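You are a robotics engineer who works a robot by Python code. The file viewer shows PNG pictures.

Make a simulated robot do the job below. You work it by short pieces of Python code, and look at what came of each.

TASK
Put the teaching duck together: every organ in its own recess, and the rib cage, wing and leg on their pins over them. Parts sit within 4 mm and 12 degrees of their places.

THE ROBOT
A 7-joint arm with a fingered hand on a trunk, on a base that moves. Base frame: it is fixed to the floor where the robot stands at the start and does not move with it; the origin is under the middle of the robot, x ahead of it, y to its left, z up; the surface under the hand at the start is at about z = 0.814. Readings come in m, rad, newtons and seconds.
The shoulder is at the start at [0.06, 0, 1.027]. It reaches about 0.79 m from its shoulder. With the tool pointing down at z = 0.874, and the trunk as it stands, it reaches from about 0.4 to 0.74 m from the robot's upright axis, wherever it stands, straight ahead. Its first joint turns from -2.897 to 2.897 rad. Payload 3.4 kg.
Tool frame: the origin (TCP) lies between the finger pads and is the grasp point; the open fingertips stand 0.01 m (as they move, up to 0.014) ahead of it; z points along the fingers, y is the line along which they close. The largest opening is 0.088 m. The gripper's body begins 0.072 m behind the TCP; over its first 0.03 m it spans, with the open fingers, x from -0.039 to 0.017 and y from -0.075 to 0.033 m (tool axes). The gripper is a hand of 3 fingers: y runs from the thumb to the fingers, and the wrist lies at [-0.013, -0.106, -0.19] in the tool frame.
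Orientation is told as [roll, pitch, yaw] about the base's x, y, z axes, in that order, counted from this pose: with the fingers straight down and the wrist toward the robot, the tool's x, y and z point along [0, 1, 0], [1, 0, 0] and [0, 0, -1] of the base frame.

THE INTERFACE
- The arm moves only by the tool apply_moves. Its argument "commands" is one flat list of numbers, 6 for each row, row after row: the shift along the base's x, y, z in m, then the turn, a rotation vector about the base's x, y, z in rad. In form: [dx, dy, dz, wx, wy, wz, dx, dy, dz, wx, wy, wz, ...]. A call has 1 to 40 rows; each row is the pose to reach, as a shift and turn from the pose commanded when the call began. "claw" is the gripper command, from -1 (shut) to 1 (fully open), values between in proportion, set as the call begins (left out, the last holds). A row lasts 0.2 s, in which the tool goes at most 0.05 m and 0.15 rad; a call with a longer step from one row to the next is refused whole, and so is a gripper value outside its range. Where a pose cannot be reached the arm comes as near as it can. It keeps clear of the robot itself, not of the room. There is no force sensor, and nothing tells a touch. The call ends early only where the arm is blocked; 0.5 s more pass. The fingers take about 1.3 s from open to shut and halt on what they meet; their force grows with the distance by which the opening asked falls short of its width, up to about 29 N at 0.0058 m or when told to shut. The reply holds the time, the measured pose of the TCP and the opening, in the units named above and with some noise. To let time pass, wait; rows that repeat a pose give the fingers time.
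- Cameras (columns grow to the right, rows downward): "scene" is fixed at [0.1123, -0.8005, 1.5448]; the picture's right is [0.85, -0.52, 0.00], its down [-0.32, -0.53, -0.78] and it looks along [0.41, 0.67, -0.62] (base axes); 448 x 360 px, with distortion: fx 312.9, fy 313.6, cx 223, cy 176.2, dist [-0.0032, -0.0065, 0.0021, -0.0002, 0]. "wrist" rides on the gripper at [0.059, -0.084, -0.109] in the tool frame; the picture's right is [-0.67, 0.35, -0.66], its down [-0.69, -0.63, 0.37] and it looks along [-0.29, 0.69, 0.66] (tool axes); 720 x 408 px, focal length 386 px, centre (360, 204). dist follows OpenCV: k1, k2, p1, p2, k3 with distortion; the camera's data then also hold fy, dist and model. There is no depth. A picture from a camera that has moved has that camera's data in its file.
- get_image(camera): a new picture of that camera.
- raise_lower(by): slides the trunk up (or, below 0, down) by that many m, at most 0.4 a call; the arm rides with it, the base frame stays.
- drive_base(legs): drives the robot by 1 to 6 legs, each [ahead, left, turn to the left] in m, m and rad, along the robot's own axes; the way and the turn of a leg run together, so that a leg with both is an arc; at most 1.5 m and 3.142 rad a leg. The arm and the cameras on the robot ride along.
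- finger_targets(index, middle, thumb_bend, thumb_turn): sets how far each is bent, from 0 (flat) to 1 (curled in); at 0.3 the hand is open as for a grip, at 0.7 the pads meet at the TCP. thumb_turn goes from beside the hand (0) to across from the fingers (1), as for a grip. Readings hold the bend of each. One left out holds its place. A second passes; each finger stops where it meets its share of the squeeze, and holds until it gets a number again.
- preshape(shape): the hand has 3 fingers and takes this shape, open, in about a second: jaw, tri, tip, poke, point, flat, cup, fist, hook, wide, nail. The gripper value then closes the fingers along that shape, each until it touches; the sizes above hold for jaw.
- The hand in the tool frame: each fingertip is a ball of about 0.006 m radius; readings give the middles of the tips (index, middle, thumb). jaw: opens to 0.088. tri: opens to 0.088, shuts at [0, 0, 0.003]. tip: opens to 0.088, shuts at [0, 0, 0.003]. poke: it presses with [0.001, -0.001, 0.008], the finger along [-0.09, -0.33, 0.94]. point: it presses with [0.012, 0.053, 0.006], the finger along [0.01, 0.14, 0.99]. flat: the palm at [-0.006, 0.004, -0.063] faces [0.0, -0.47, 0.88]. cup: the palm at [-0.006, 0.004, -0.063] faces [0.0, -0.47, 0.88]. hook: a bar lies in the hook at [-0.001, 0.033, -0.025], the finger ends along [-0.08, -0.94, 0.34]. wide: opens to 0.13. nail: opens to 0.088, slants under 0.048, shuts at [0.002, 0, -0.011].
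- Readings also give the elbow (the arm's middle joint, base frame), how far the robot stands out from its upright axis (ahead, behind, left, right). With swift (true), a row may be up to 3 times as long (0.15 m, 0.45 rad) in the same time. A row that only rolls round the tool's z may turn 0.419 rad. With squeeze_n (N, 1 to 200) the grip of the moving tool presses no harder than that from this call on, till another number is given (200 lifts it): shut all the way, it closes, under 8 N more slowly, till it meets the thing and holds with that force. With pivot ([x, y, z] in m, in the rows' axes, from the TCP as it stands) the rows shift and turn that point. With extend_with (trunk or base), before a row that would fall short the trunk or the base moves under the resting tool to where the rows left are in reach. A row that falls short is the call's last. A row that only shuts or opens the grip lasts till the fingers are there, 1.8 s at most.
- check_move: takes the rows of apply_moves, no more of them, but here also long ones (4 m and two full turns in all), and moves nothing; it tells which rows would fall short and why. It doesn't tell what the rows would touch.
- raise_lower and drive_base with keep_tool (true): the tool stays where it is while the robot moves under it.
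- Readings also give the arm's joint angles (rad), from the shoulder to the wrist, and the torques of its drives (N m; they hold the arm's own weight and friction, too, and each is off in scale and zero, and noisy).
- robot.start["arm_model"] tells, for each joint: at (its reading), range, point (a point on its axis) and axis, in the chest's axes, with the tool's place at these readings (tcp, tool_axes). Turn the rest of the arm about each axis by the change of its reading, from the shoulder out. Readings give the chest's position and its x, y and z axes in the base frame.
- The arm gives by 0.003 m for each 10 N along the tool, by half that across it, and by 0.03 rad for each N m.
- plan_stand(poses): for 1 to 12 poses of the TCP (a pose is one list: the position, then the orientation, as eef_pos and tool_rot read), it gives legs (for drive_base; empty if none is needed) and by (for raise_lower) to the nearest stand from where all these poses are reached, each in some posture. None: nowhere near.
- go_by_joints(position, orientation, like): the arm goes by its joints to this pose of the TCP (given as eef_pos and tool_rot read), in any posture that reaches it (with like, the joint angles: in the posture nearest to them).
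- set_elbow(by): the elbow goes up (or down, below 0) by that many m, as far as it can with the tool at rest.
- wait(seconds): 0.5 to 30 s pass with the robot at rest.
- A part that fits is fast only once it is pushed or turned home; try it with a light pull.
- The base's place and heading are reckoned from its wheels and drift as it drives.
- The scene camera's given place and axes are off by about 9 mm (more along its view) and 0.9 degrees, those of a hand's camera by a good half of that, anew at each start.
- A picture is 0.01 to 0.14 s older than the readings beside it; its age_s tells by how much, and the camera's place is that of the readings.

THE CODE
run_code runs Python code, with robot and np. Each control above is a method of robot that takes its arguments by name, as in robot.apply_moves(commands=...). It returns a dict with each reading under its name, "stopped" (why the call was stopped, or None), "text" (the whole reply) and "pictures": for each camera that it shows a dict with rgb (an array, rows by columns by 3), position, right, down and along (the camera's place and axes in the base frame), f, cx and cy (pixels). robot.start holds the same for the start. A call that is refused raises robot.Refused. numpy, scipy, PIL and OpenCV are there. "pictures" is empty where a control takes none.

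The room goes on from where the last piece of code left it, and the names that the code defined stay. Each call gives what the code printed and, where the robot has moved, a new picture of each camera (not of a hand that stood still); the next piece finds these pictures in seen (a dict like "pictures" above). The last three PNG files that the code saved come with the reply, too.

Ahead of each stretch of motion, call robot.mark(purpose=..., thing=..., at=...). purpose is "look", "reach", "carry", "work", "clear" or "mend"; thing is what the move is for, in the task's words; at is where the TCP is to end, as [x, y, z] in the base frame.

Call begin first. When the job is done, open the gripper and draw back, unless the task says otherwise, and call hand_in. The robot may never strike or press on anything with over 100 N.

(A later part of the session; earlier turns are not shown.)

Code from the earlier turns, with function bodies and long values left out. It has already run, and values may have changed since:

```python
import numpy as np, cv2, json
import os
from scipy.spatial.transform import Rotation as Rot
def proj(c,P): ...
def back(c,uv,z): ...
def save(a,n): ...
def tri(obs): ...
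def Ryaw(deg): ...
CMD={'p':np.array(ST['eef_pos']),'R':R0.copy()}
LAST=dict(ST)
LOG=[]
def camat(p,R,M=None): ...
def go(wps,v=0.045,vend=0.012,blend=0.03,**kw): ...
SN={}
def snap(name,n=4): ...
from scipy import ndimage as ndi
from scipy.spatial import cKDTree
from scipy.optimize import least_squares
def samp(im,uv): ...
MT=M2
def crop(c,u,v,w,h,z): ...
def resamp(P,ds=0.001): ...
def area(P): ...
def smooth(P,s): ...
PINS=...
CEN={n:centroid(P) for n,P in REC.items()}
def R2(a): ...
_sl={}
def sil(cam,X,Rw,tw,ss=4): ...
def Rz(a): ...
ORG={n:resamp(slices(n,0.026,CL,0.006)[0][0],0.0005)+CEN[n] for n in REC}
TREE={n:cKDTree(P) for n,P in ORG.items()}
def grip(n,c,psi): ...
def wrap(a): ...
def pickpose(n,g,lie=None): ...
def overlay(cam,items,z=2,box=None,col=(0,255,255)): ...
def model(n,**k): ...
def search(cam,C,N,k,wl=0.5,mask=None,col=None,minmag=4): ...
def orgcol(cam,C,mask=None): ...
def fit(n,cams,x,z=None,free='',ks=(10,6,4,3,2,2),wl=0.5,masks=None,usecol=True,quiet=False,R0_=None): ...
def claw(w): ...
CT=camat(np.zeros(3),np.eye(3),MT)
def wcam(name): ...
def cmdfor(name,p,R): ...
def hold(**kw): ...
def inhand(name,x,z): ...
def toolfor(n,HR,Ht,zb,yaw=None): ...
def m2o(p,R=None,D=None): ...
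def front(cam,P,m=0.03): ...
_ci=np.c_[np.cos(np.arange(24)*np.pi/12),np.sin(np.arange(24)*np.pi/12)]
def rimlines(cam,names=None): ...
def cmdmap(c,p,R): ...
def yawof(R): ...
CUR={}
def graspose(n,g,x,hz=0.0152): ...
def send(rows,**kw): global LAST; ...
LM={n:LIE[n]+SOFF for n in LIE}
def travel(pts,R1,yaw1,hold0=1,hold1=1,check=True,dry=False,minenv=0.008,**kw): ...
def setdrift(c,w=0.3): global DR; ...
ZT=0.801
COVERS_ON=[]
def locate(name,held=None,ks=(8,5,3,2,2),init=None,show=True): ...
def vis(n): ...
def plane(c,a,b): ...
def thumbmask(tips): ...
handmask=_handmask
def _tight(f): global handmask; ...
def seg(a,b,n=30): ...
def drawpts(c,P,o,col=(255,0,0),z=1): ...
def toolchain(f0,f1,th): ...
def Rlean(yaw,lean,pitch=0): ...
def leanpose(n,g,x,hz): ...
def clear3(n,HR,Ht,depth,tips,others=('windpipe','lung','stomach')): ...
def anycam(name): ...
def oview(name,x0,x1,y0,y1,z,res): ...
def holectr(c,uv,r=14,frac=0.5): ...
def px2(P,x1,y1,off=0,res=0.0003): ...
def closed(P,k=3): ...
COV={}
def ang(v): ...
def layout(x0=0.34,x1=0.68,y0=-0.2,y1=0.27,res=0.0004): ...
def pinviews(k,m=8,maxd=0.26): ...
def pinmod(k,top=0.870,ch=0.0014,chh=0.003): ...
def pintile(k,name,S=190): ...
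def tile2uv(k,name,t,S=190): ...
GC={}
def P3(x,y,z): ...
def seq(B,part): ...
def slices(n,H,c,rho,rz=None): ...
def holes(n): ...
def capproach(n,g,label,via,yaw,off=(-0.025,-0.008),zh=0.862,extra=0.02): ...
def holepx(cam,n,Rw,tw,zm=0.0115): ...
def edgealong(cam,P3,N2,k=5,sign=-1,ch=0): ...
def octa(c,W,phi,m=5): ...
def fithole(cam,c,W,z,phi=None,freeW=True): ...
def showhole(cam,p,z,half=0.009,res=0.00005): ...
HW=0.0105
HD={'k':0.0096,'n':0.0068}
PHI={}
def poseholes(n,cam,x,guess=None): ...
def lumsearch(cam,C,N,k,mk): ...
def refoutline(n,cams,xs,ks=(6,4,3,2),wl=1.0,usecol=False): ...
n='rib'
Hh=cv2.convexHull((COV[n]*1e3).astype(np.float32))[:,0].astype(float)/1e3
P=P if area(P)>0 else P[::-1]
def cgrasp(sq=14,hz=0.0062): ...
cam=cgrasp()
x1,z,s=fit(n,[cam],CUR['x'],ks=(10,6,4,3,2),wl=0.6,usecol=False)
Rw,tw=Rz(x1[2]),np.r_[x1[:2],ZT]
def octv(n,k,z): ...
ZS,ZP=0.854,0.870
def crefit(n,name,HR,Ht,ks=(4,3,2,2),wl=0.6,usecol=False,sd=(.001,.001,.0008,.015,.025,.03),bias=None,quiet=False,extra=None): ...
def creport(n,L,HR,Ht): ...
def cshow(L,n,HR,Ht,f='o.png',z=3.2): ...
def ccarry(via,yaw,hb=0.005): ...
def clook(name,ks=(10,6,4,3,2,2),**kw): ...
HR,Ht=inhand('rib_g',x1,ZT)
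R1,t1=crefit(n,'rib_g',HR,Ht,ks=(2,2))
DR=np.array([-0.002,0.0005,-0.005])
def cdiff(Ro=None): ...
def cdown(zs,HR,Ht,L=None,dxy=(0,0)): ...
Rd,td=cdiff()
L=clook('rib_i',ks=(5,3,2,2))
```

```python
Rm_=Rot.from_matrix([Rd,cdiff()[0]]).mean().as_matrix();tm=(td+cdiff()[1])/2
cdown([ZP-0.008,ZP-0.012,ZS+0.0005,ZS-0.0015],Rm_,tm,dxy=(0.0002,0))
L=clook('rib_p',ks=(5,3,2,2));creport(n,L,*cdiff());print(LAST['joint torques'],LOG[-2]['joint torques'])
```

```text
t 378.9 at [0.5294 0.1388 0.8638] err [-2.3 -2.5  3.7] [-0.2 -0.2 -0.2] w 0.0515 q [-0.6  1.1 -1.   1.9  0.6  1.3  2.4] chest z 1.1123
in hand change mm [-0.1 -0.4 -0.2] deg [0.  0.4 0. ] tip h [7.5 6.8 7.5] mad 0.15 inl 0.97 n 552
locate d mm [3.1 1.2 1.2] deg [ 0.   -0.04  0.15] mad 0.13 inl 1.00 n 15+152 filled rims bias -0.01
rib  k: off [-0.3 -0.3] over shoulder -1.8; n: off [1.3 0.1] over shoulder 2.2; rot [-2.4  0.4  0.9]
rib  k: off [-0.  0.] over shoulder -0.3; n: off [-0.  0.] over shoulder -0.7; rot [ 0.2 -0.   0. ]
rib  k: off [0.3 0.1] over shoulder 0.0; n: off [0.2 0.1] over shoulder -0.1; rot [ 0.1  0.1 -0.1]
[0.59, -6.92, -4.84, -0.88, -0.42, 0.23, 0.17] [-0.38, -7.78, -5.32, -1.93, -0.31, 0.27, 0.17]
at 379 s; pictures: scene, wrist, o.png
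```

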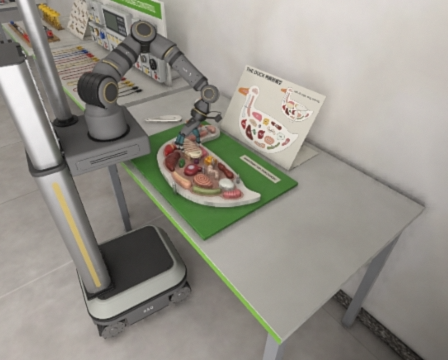

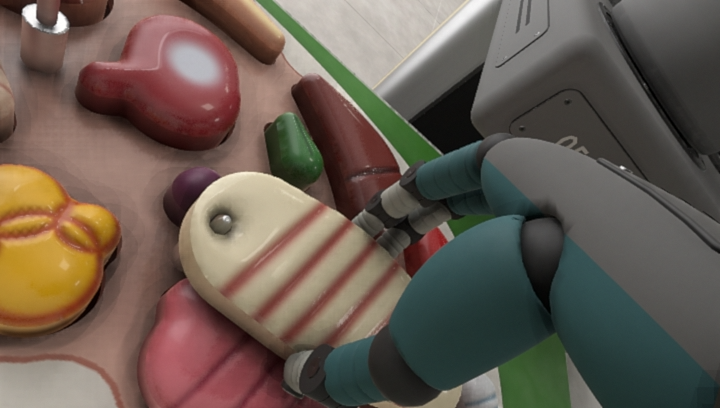

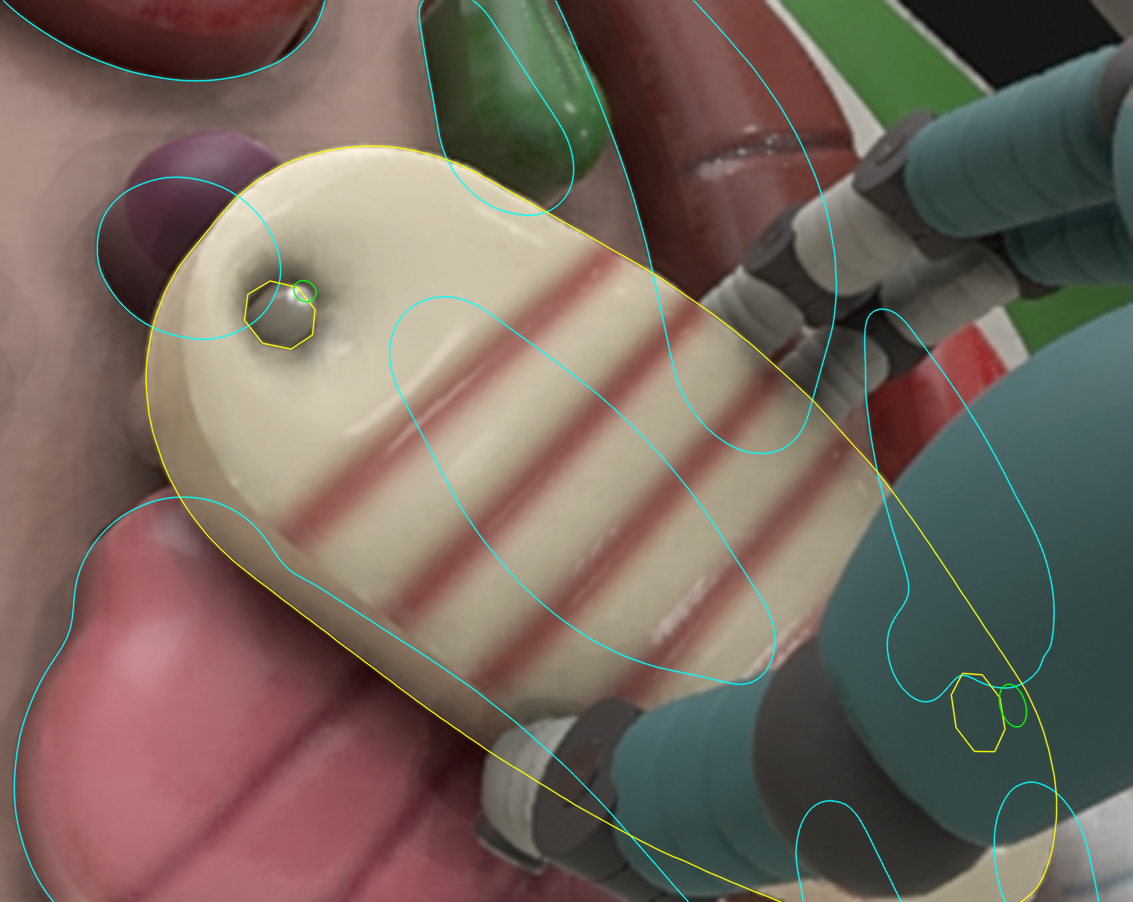

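```python
def crelease(off=(-0.028,-0.004),zup=0.915,extra=0.014):
    n=CUR['n'];p0=CMD['p'].copy();R=Ryaw(yawof(CMD['R']));pe=np.r_[p0[:2],zup]+R@[off[0],off[1],0]
    robot.mark(purpose='clear',thing=CUR['label'],at=[float(a) for a in pe]);hold(claw=claw(CUR['g']['w']+extra))
    go([(p0+[0,0,0.028],CMD['R']),(pe,CMD['R'])],v=0.035,blend=0.012)
    COVERS_ON.append((model(n),np.eye(3),np.r_[CEN[n],ZS]));snap(n+'_v');L=locate(n+'_v');cverify(n,L);return L
def cverify(n,L,wl=0.6,f='v.png'):
    q,Q=L['tool'];HR,Ht=Q.T,Q.T@(np.r_[CEN[n],ZS]-q);R,t=crefit(n,L['name'],HR,Ht,wl=wl,sd=(.001,.001,.002,.015,.02,.015),extra=L['mask']);creport(n,L,R,t);cshow(L,n,HR,Ht,f)
os.remove('o.png');L=crelease()
```

```text
t 380.0 at [0.5289 0.138  0.8631] err [-2.8 -3.3  3. ] [-0.2 -0.2 -0.3] w 0.074 q [-0.6  1.1 -1.   1.9  0.6  1.3  2.4] chest z 1.1122
t 381.4 at [0.5342 0.1676 0.9168] err [-2.  -1.6  1.8] [-0.2 -0.2 -0.3] w 0.0727 q [-0.8  1.  -1.2  2.   0.5  1.5  2.4] chest z 1.1123
locate d mm [2.8 0.7 1.5] deg [ 0.01 -0.03  0.19] mad 0.10 inl 1.00 n 97+283 filled rims bias -0.01
in hand change mm [ 0.2 -0.3  0. ] deg [-0.2 -0.2 -0. ] tip h [59.9 59.8 60.6] mad 0.12 inl 0.96 n 727
rib  k: off [ 0. -0.] over shoulder 0.1; n: off [ 0.1 -0. ] over shoulder -0.3; rot [0.2 0.2 0. ]
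at 381 s; pictures: scene, wrist, v.png
```

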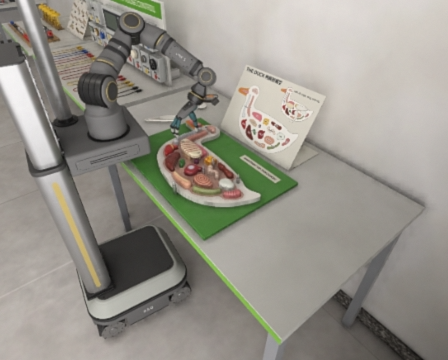

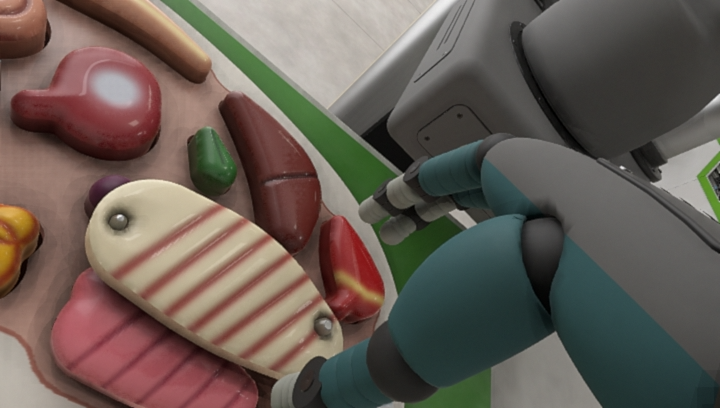

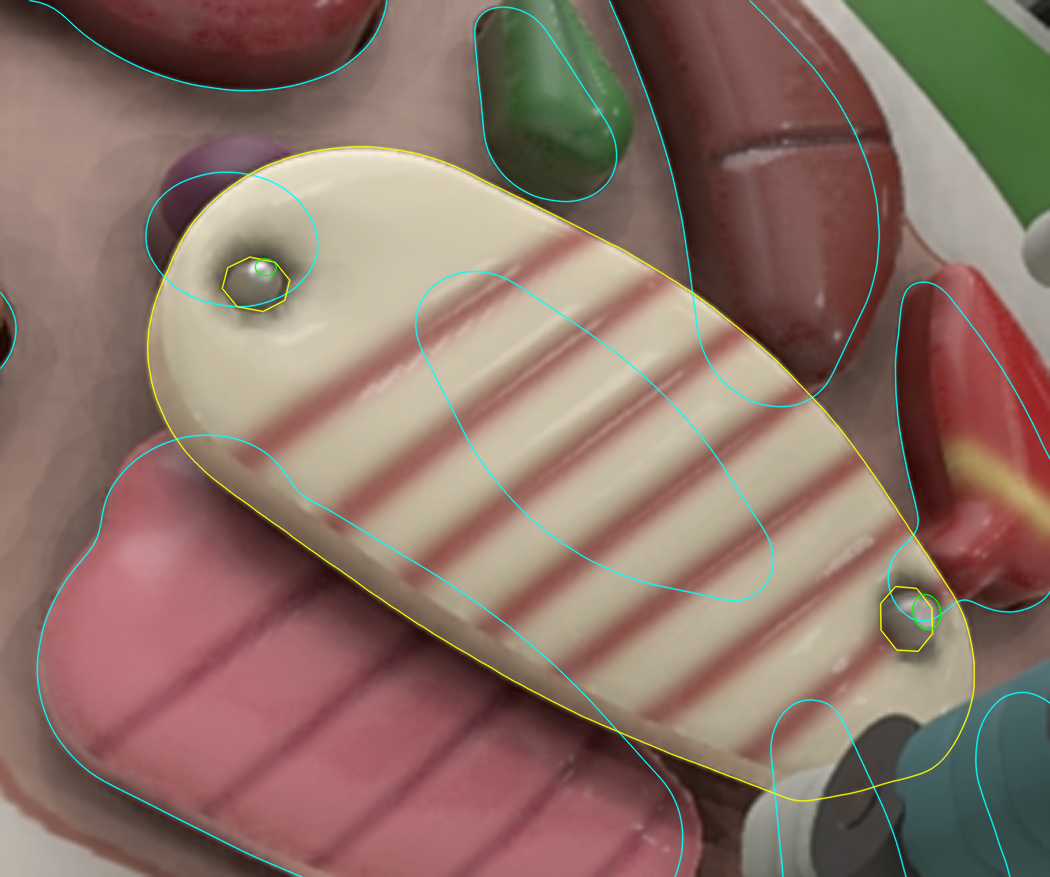

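```python
setdrift(L);os.remove('v.png')
def simview(n,g,offs,w):
    p,yw=pickpose(n,g,LM[n]);ims=[];tw_=[[0.005,w/2+.006,0.003],[-0.009,w/2+.006,0.003],[0,-w/2-.006,0.002]]
    for dx,dy,z in offs:
        R=Ryaw(yw);c=camat(np.r_[p,z]+R@[dx,dy,0],R,MT);o=np.repeat((200-handmask(tw_)*120)[...,None],3,2).astype(np.uint8);c['rgb']=o
        Rw,tw=Rz(LM[n][2]),np.r_[LM[n][:2],ZT]
        its=[proj(c,model(n)[2]@Rw.T+tw)]+[proj(c,np.c_[_ci*0.004+h,np.full(24,0.0105)]@Rw.T+tw) for h in holes(n).values()]
        ims.append(overlay(c,its,1,col=(255,0,0)))
    save(np.vstack([np.hstack(ims[:2]),np.hstack(ims[2:])]),'a.png')
g=GC['wing'][0];g=dict(grip('wing',g['c'],g['psi']),a=g['a']);print(g,CEN['wing'])
simview('wing',g,[(-0.035,-0.005,0.865),(-0.045,-0.005,0.87),(-0.04,0.01,0.875),(0,0,0.811)],0.07)
```

```text
drift [-2.1  0.4] -0.42 dz 2.7
{'c': array([ 0.5746928 , -0.01653025]), 'psi': np.float64(0.10471975511965978), 'w': np.float64(0.05483476211190731), 't': array([ 0.03376099,  0.03307378, -0.03341738]), 'ang': array([-0.2410822 , -5.0839488 , -6.50631555]), 'a': 6} [ 0.57715022 -0.01737405]
at 381 s; pictures: a.png
```

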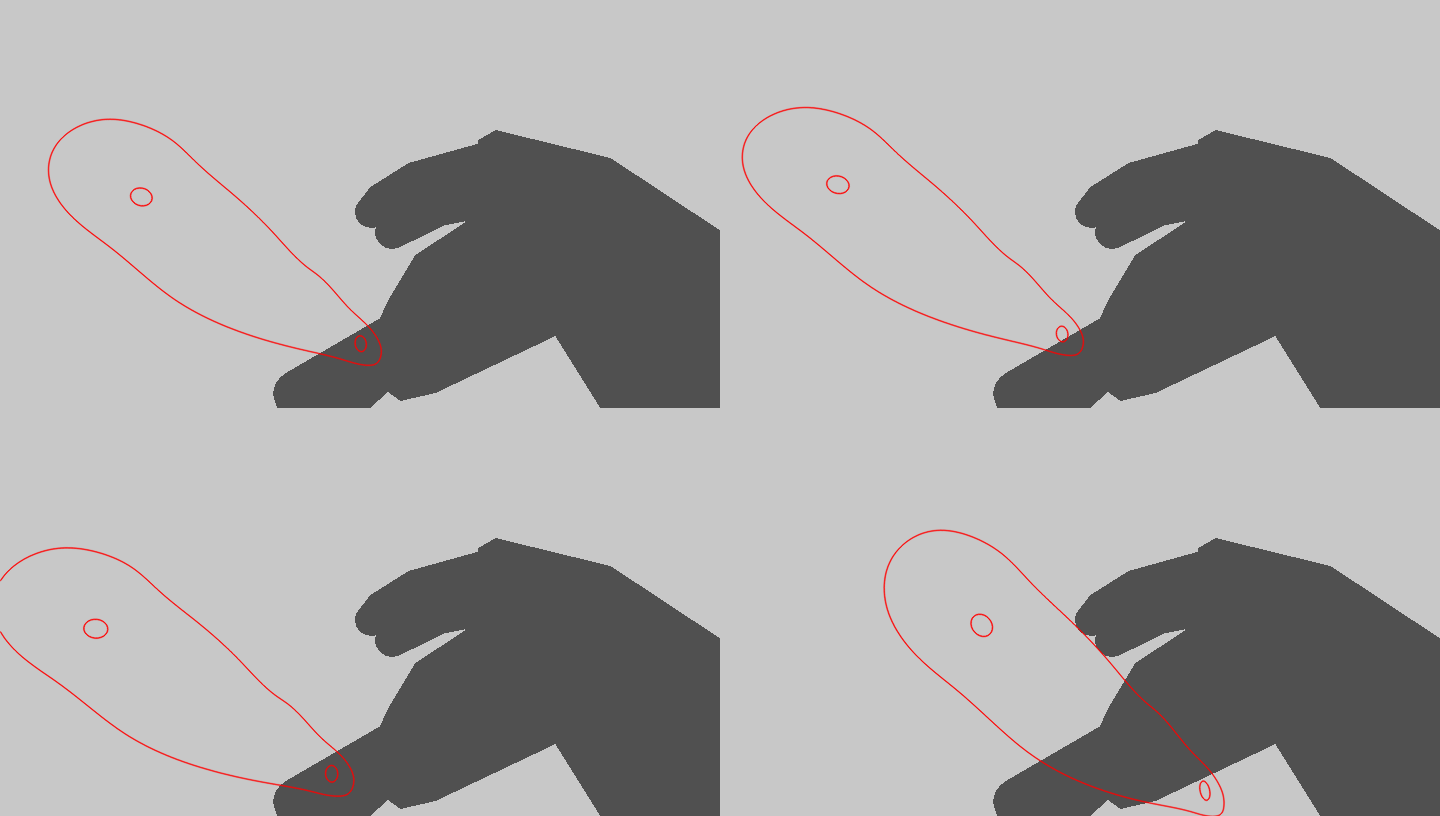

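```python
n='wing';DRk=DR.copy();DR=np.array([-0.0022,0.002,-0.002]);K=dict(wl=1.5,usecol=False)
cam=capproach(n,g,'wing',[P3(0.555,0.33,0.915),P3(0.568,0.44,0.895)],-119,off=(-0.006,0),zh=0.85)
x=CUR['x'];x,z,s=fit(n,[cam],x,ks=(12,8,5,3,2),**K);print(np.round((x-CUR['x'])*[1e3,1e3,57.3],2))
Rw,tw=Rz(x[2]),np.r_[x[:2],ZT];PHI[n]=dict(PHI['rib'])
save(overlay(cam,[sil(cam,model(n),Rw,tw)[0]]+[proj(cam,octv(n,k,HW)@Rw.T+tw) for k in 'kn'],3,(80,120,480,408)),'a.png')
```

```text
rows 12 env 183 yaw -181>-119
t 384.2 at [0.5705 0.5016 0.8512] err [-2.1 -1.9  1.2] [-0.5 -0.6 -0.6] w 0.0756 q [-1.3  1.2 -0.8  1.4  0.5  1.5  2.6] chest z 1.1121
wing xy [0.5734 0.4988] th 235.8 z 0.8010 {'H': 13.0, 'c': 0.0, 'rho': 2.5} mad 0.55 inl 0.68 n 673
[-2.32 -0.27  1.21]
at 384 s; pictures: scene, wrist, a.png
```

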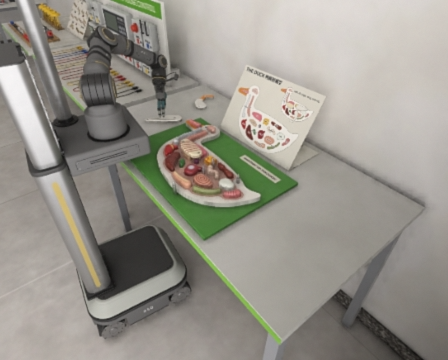

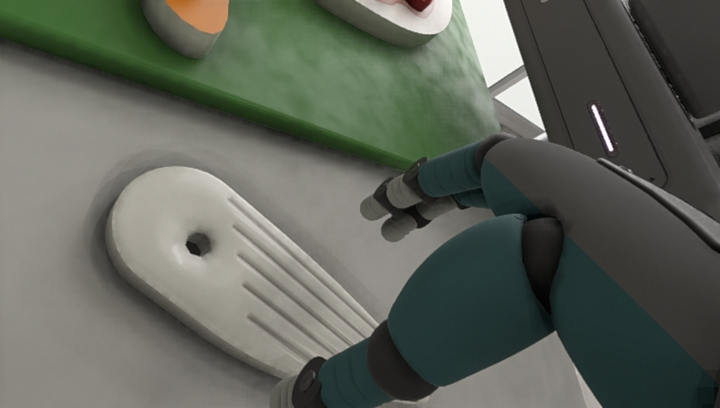

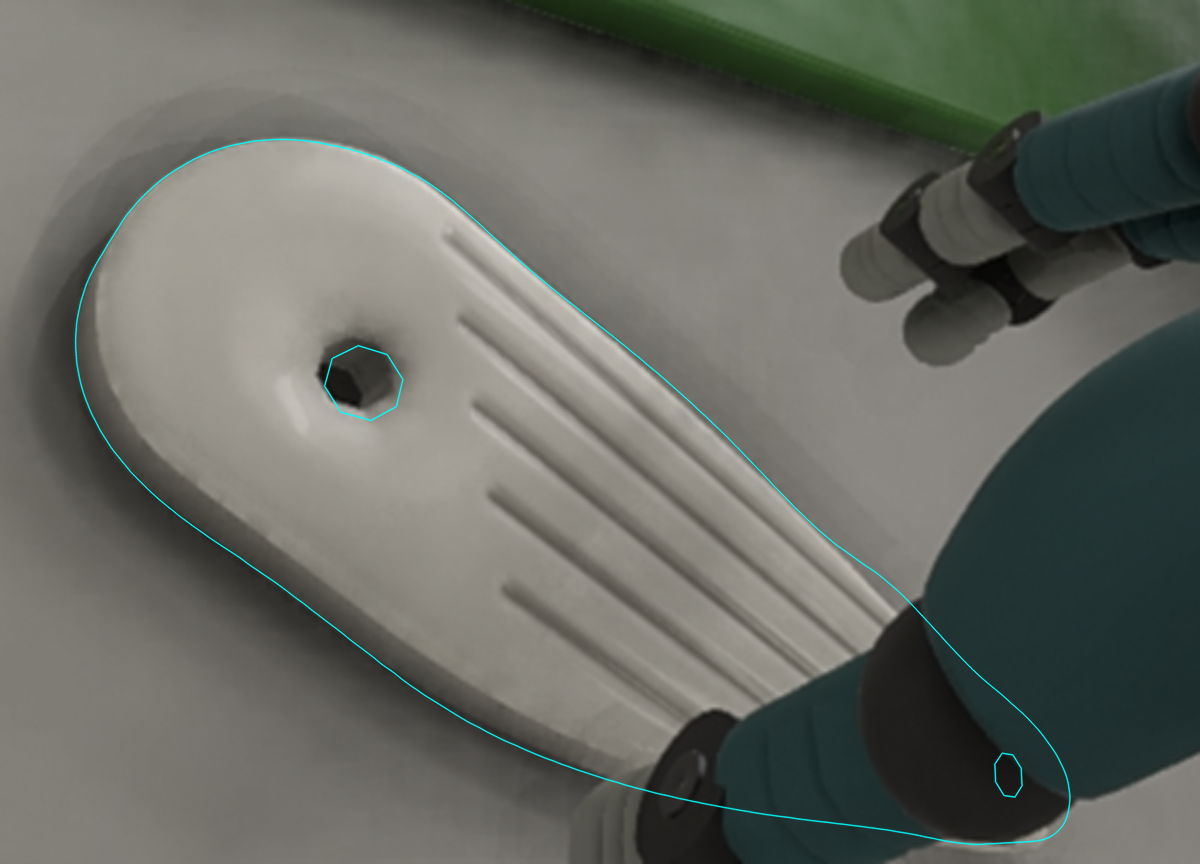

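```python
cam['mask']=cv2.dilate(cam['mask'],np.ones((9,9),np.uint8));refoutline(n,[cam],[x],ks=(5,3,2,2),wl=1.5);CUR['x']=x
def convexify(n):
    Hh=cv2.convexHull((COV[n]*1e3).astype(np.float32))[:,0].astype(float)/1e3;P=resamp(Hh,0.001);P=P if area(P)>0 else P[::-1];COV[n]=2*smooth(P,1.5)-smooth(smooth(P,1.5),1.5);_sl.clear();ORG[n]=resamp(COV[n],0.0005);TREE[n]=cKDTree(ORG[n])
out=[]
for a_ in (2,4,6,8,10):
    g=dict(grip(n,CUR['g']['c'],np.radians(a_)),a=a_);print(a_,round(g['w']*1e3,1),np.round(g['ang']),np.round(g['t']*1e3,1));out.append(g)
g=min(out,key=lambda g:abs(g['t'][0]-g['t'][1])/0.0005+abs(g['ang'][2])/4+abs(g['ang'][:2].mean())/4);CUR['g']=g;print('use',g['a'])
cam=cgrasp();cam['mask']=cv2.dilate(thumbmask(LAST['fingertips']),np.ones((5,5),np.uint8))
x1,z,s=fit(n,[cam],CUR['x'],ks=(10,6,4,3,2),**K);print(np.round((x1-CUR['x'])*[1e3,1e3,57.3],2),LAST['fingertips']);Rw,tw=Rz(x1[2]),np.r_[x1[:2],ZT]
save(overlay(cam,[sil(cam,model(n),Rw,tw)[0]]+[proj(cam,octv(n,k,HW)@Rw.T+tw) for k in 'kn'],3,(140,100,540,408)),'a.png')
```

```text
2 53.2 [  2.   2. -10.] [ 32.5  32.8 -32.6]
4 53.0 [ 1.  1. -9.] [ 32.6  32.4 -32.5]
6 52.8 [ 0. -4. -8.] [ 32.7  32.1 -32.4]
8 52.6 [-5. -5. -3.] [ 32.8  31.8 -32.3]
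10 52.6 [-6. -6. -2.] [ 33.   31.6 -32.3]
use 4
t 385.3 at [0.5758 0.4997 0.8109] err [-1.6 -2.   1.1] [-0.4 -0.5 -0.5] w 0.0756 q [-1.3  1.3 -0.8  1.3  0.5  1.5  2.6] chest z 1.112
t 387.2 at [0.5758 0.4998 0.8108] err [-1.6 -1.9  1. ] [-0.3 -0.5 -0.4] w 0.0477 q [-1.3  1.3 -0.8  1.3  0.5  1.5  2.6] chest z 1.112
wing xy [0.5746 0.5003] th 235.0 z 0.8010 {'H': 13.0, 'c': 0.0, 'rho': 2.5} mad 0.32 inl 0.93 n 643
[ 1.26  1.56 -0.83] [[0.0046, 0.0286, 0.003], [-0.0097, 0.0287, 0.0029], [0.0004, -0.0322, 0.0038]]
at 387 s; pictures: scene, wrist, a.png
```

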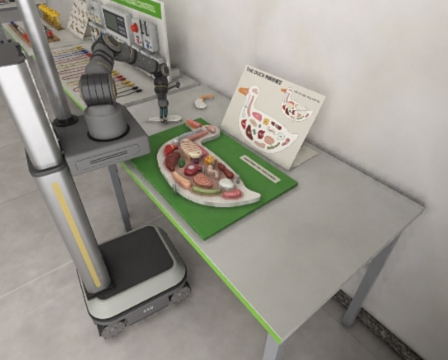

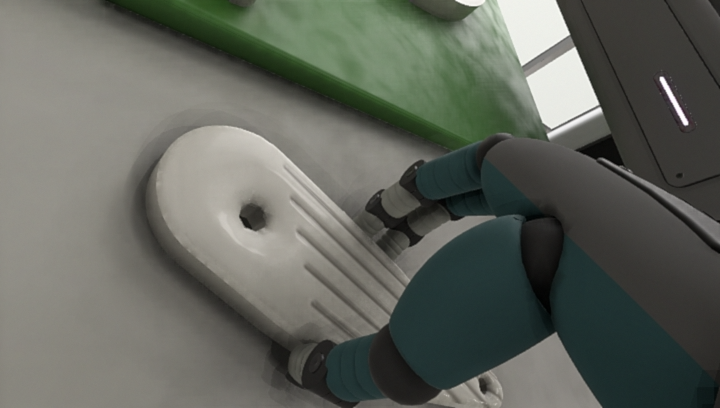

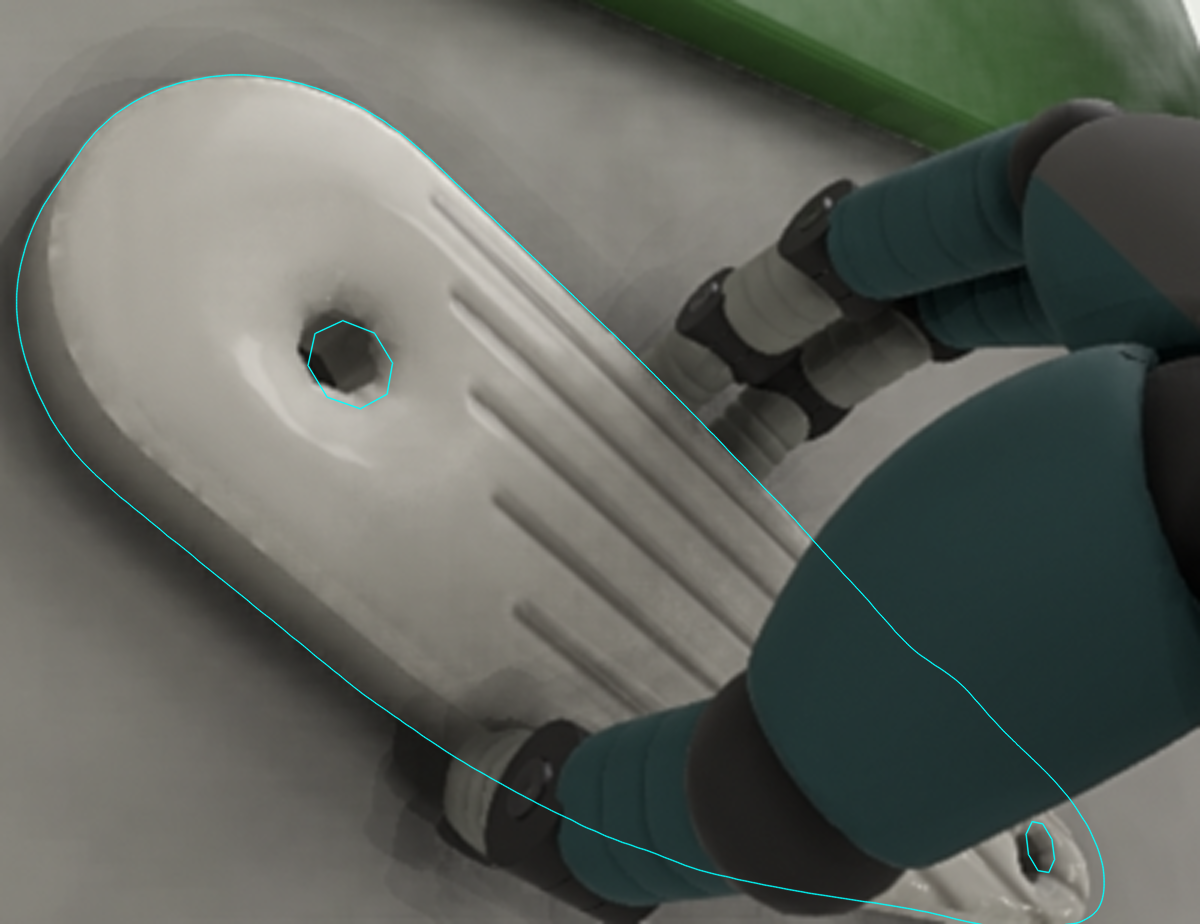

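```python
pk=fithole(cam,back(cam,holectr(cam,(253,217),20),ZT+HW)[:2],HD['k'],ZT+HW);print(pk,np.degrees(pk[3]))
q=back(cam,np.array([484.,384.]),ZT+HW)[:2];pn=fithole(cam,q,HD['n'],ZT+HW,phi=pk[3],freeW=False);print(pn,np.degrees(pn[3]),'spacing',np.linalg.norm(pk[:2]-pn[:2]),np.linalg.norm(holes(n)['k']-holes(n)['n']))
co=anycam('oviduct_h');po=fithole(co,np.array([0.4957,0.5338]),HD['n'],ZT+HW);print(po)
save(np.hstack([showhole(cam,pk,ZT+HW),showhole(cam,pn,ZT+HW),showhole(co,po,ZT+HW)]),'b.png')
save(crop(cam,440,350,80,58,12),'a.png')
```

```text
[ 0.61705833  0.48337865  0.00925669 -0.14090164] -8.073069342393541
[ 0.49971195  0.53365913  0.00679985 -0.01151668] -0.6598570773977775 spacing 0.1276647951938748 0.12841090296388386
[0.49623443 0.53354647 0.006727   0.72302887]
at 387 s; pictures: b.png, a.png
```

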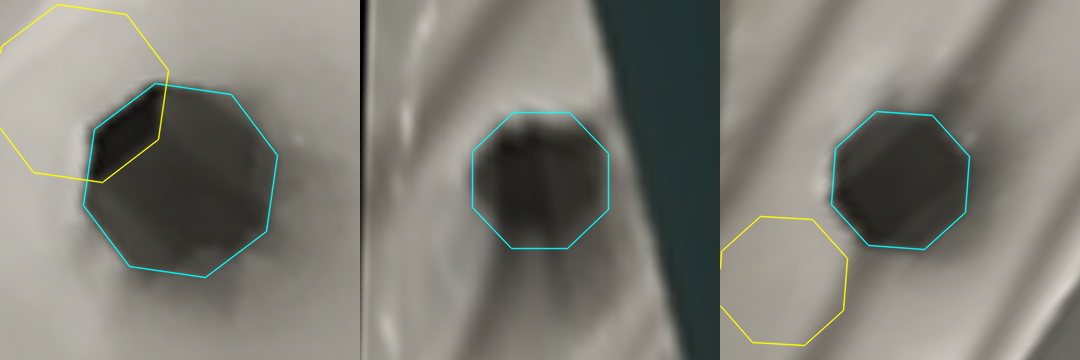

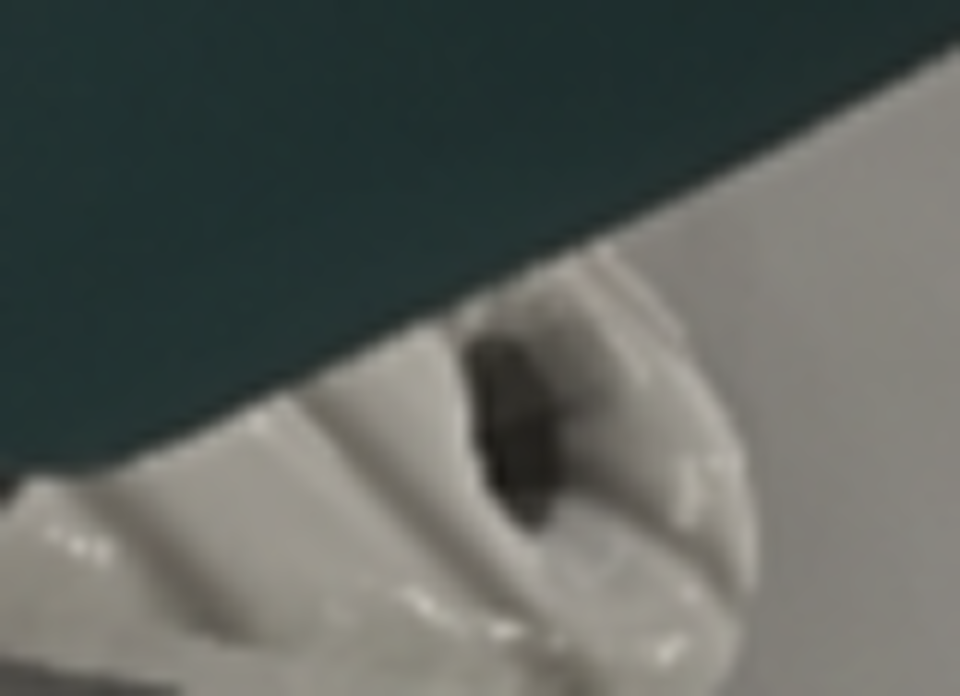

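```python
def rebase(n,xold,Pk,Pn,phi):
    h=holes(n);th=ang(Pn-Pk)-ang(h['n']-h['k']);t=(Pn+Pk)/2-R2(th)@(h['n']+h['k'])/2;xn=np.r_[t,xold[2]+np.radians(wrap(np.degrees(th-xold[2])))]
    W=(COV[n]-CEN[n])@R2(xold[2]).T+xold[:2];COV[n]=(W-xn[:2])@R2(-xn[2]).T+CEN[n];_sl.clear();PHI[n]={k:phi-xn[2] for k in 'kn'};print('rebase',np.round((xn-xold)*[1e3,1e3,57.3],2));return xn
x1=rebase(n,x1,pk[:2],np.array([0.4991,0.5337]),np.radians(-5));HD['k']=0.0094
refoutline(n,[cam],[x1],ks=(5,3,2,2),wl=1.5)
HR,Ht=inhand('wing_g',x1,ZT);print(Ht);R1,t1=crefit(n,'wing_g',HR,Ht,ks=(2,2),wl=1.5);CUR.update(HR=HR,Ht=Ht,xg=x1,g0=(R1,t1))
os.remove('a.png');os.remove('b.png');DR=np.array([-0.0021,0.0004,-0.005])
ccarry([P3(0.615,0.36,0.918),P3(0.635,0.20,0.92)],4);L=clook('wing_o',ks=(14,10,6,4,3,2,2),wl=1.2);creport(n,L,*cdiff())
```

```text
rebase [ 1.92 -0.33 -1.34]
[ 0.00111689 -0.00016196  0.00941594]
in hand change mm [-0.   0.1  0. ] deg [ 0.1  0.1 -0.1] tip h [6.5 6.5 5.6] mad 0.07 inl 0.94 n 788
rows 21 env 152 yaw -119>6
t 391.9 at [ 0.5772 -0.0217  0.8852] err [-2.9 -2.9  2.8] [ 0.2  0.  -0.8] w 0.0455 q [ 0.3  0.7 -0.8  2.  -1.6 -1.   0.9] chest z 1.1121
in hand change mm [ 0.1 -0.2 -0. ] deg [ 0.2  0.1 -0.4] tip h [6.2 6.4 7.1] mad 0.15 inl 0.89 n 780
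locate d mm [2.1 1.6 1.5] deg [-0.01  0.    0.11] mad 0.06 inl 1.00 n 42+23 filled rims bias -0.05
wing  k: off [0.5 0. ] over shoulder 22.6; n: off [-1.  -0.3] over shoulder 21.9; rot [ 0.3 -0.  -0.7]
wing  k: off [0. 0.] over shoulder 22.7; n: off [-0.6 -0.1] over shoulder 21.7; rot [ 0.4  0.2 -0.3]
wing  k: off [0.1 0. ] over shoulder 22.6; n: off [-0.8 -0.2] over shoulder 22.0; rot [ 0.3  0.1 -0.4]
at 392 s; pictures: scene, wrist, o.png
```

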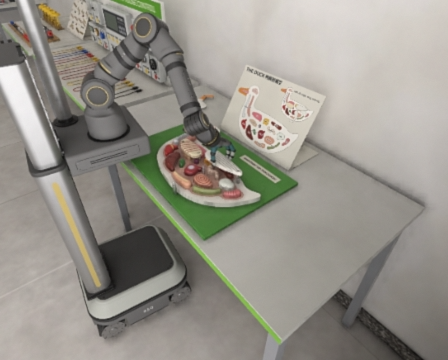

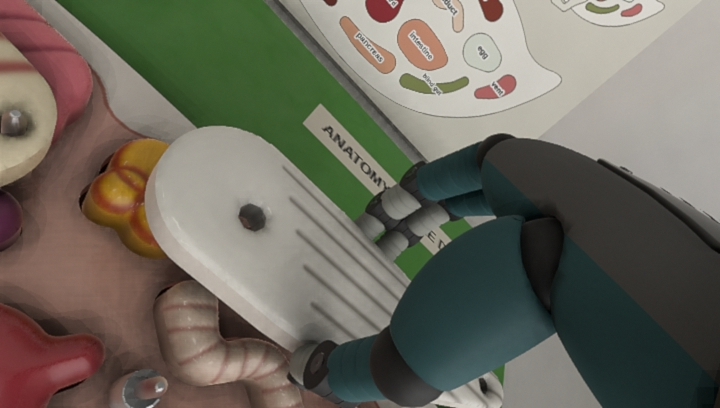

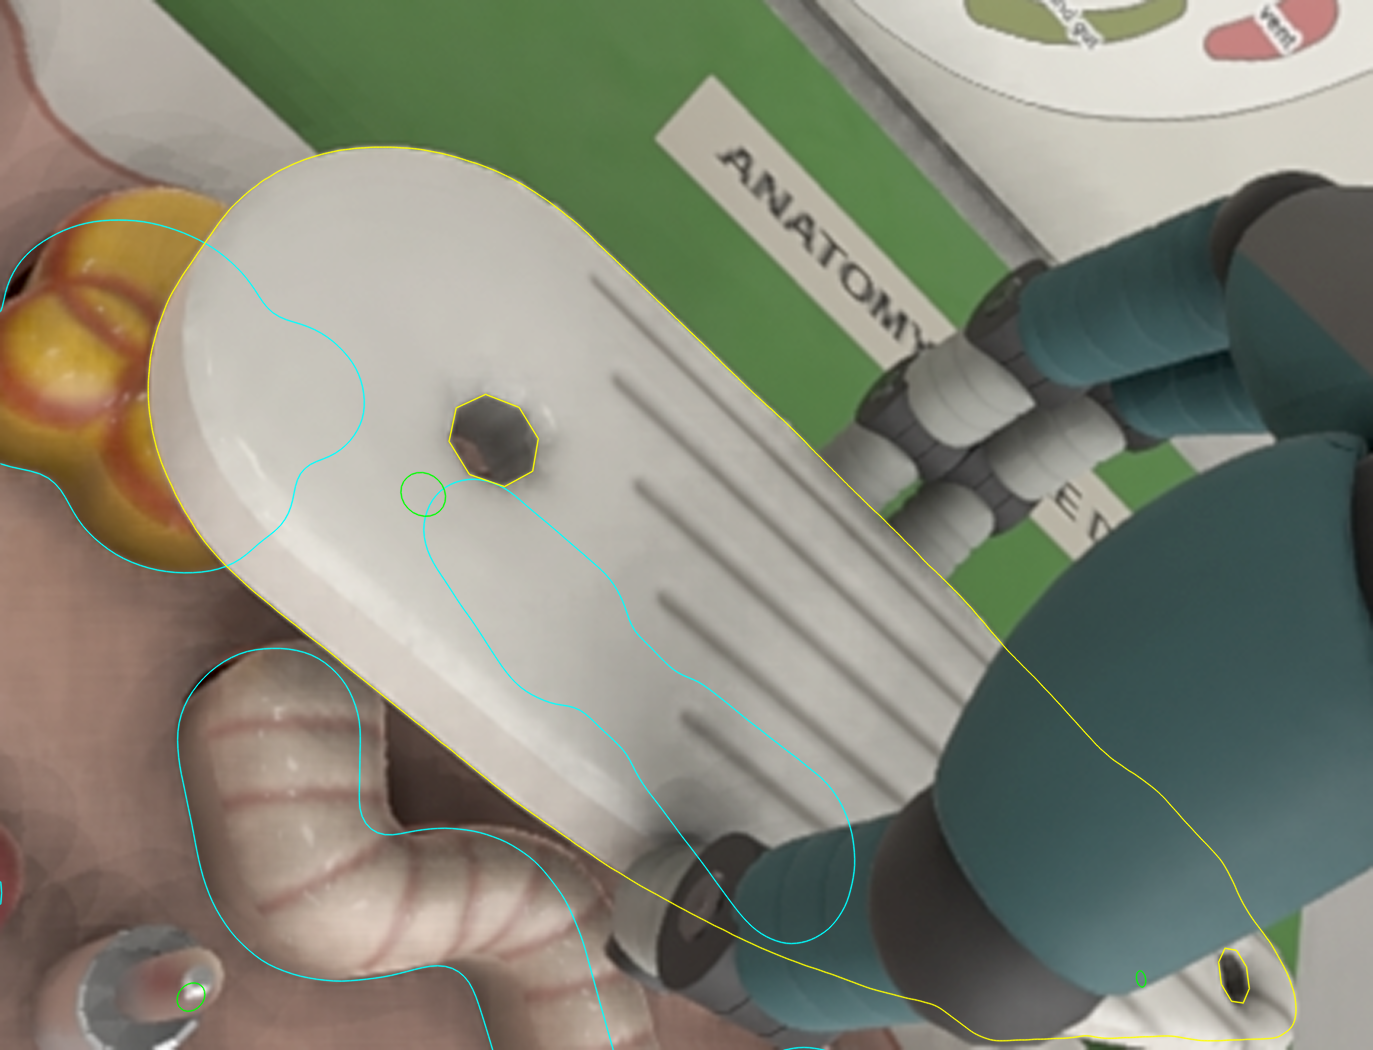

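```python
def fullshow(L,box=(0,40,330,408),z=3,f='a.png'):
    o=dict(L);o['rgb']=(255*(L['rgb']/255.)**0.7).astype(np.uint8);its=rimlines(L)
    for k,p in PINS.items():
        X=pinmod(k)[2]+np.r_[p,0]
        if front(L,X).all():its+=[(proj(L,X),(0,255,0)),(proj(L,np.c_[_ci*0.006+p,np.full(24,ZS)]),(255,255,0))]
    for m,(X,R,t) in enumerate(COVERS_ON):
        if front(L,X[0]+t).all(): its.append((sil(L,X,R,t)[0],(255,0,255)))
    im=overlay(o,its,z,box)
    for e in L.get('E',[]): cv2.circle(im,tuple(int(a) for a in (e-box[:2]+.5)*z),2,(0,0,255),-1)
    save(im,f)
fullshow(L);os.remove('o.png')
```

```text
at 392 s; pictures: a.png
```

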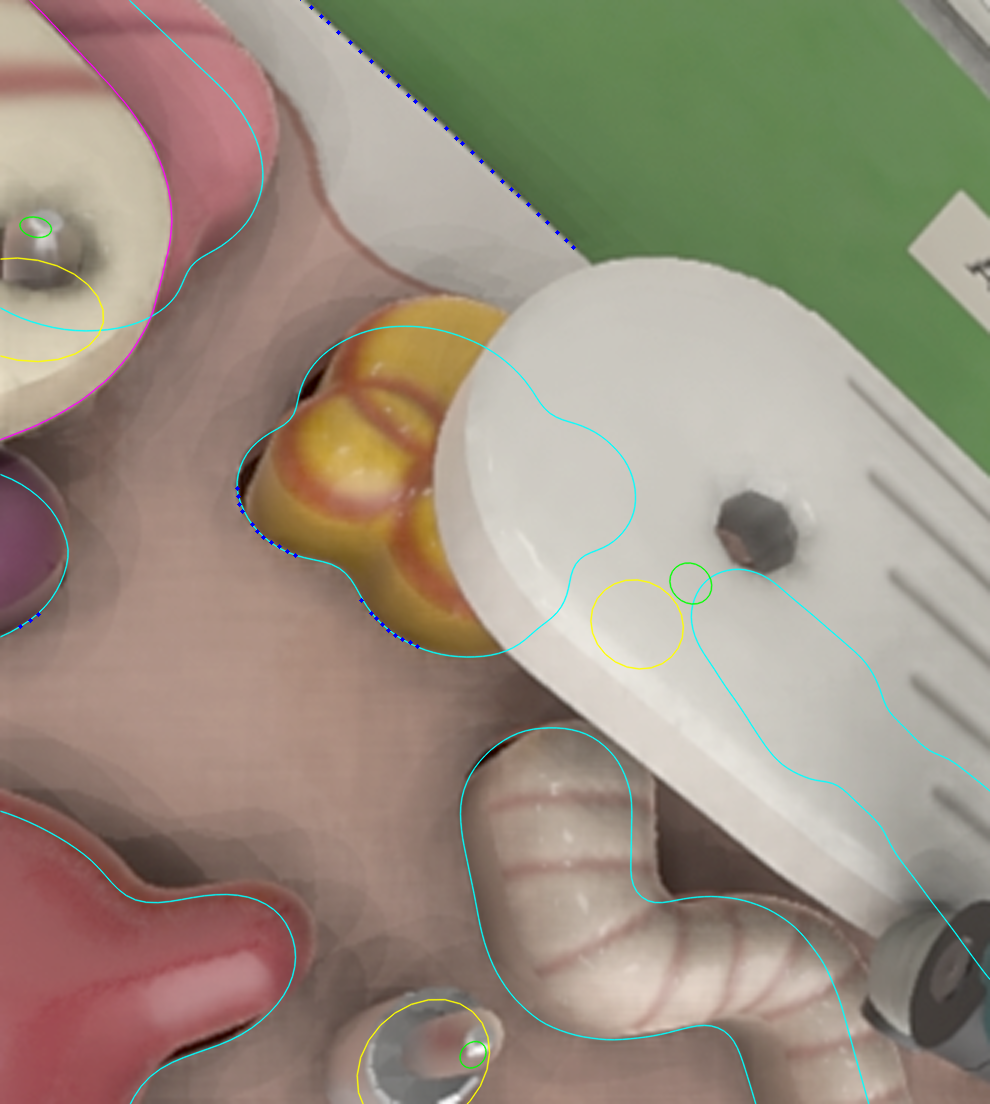

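```python
rows=[np.hstack([pintile('leg_n',v,300) for v in ['rib_o','rib_i','rib_p','wing_o']]),np.hstack([pintile('leg_n',v,300) for v in ['intestine_o','intestine_v','cloaca_v','f0']])]
save(np.vstack(rows),'a.png');print(pinviews('leg_n',20,0.35),pinviews('leg_k',20,0.35))
```

```text
['intestine_i', 'rib_o', 'caeca_i', 'cloaca_i', 'b_up'] ['caeca_i', 'pancreas_i', 'b_up', 'kidney_i']
at 392 s; pictures: a.png
```

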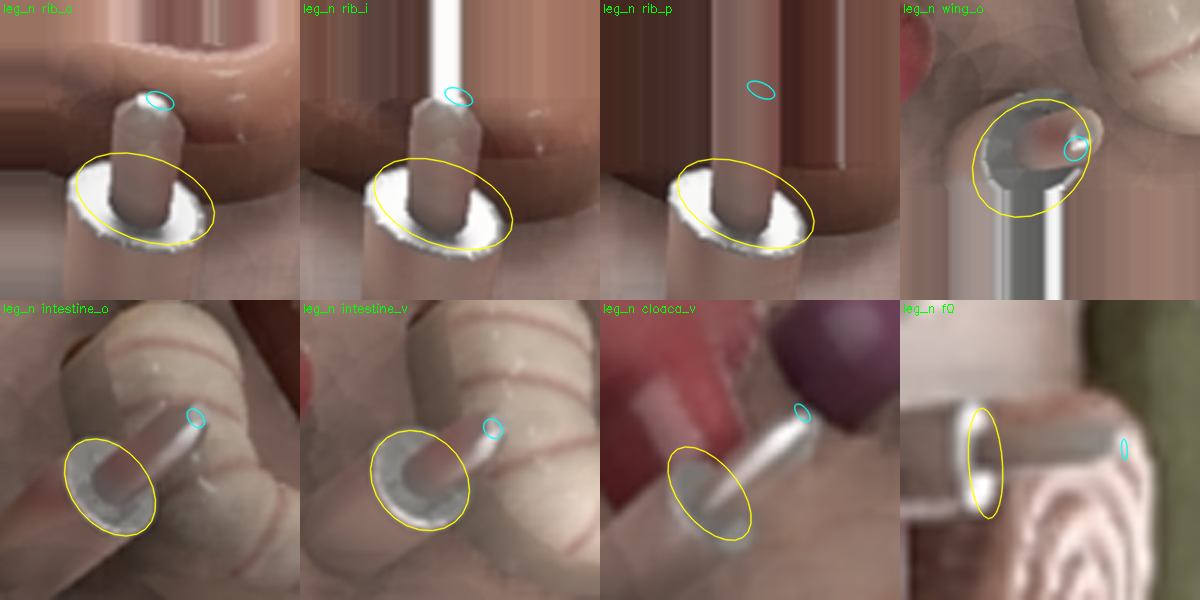

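```python
P,e=tri([tile2uv('leg_n',a,t,300) for a,t in [('rib_o',(139,205)),('rib_i',(134,211)),('wing_o',(137,146)),('intestine_o',(111,188)),('intestine_v',(120,181)),('cloaca_v',(112,198))]]);print(P,e)
PINS['leg_n']=(round(P[0],4),round(P[1],4));os.remove('a.png')
Rd,td=cdiff();setdrift(L);cdown([ZP+0.004,ZP+0.0015,ZP-0.0015,ZP-0.005],Rd,td)
L=clook('wing_i',ks=(5,3,2,2),wl=1.2);creport(n,L,*cdiff())
```

```text
[0.51753312 0.00732292 0.85322362] [array([0.3, 0.2]), array([1.3, 0. ]), array([0. , 1.5]), array([-0.1, -0.5]), array([ 0.5, -0.6]), array([-0.2,  0.7])]
drift [-1.7  0.4] -0.49 dz 3.3
t 393.1 at [ 0.5779 -0.0207  0.8735] err [-2.5 -2.   2.5] [ 0.6  0.1 -0.6] w 0.0455 q [ 0.3  0.8 -0.8  2.  -1.5 -1.   0.9] chest z 1.1121
in hand change mm [0.4 0.1 0. ] deg [-0.1 -0.2  0.5] tip h [6.2 6.4 7.9] mad 0.17 inl 0.90 n 772
locate d mm [2.1 1.1 1.4] deg [-0.01  0.    0.21] mad 0.07 inl 1.00 n 38+20 filled rims bias -0.17
wing  k: off [0.9 0.1] over shoulder 10.8; n: off [0.5 0. ] over shoulder 10.1; rot [ 0.3  0.  -0.2]
wing  k: off [0.8 0.6] over shoulder 10.7; n: off [0.2 0.5] over shoulder 10.1; rot [ 0.3  0.1 -0.3]
wing  k: off [0.8 0.6] over shoulder 10.7; n: off [-0.   0.4] over shoulder 10.3; rot [ 0.2  0.  -0.4]
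at 393 s; pictures: scene, wrist, o.png
```

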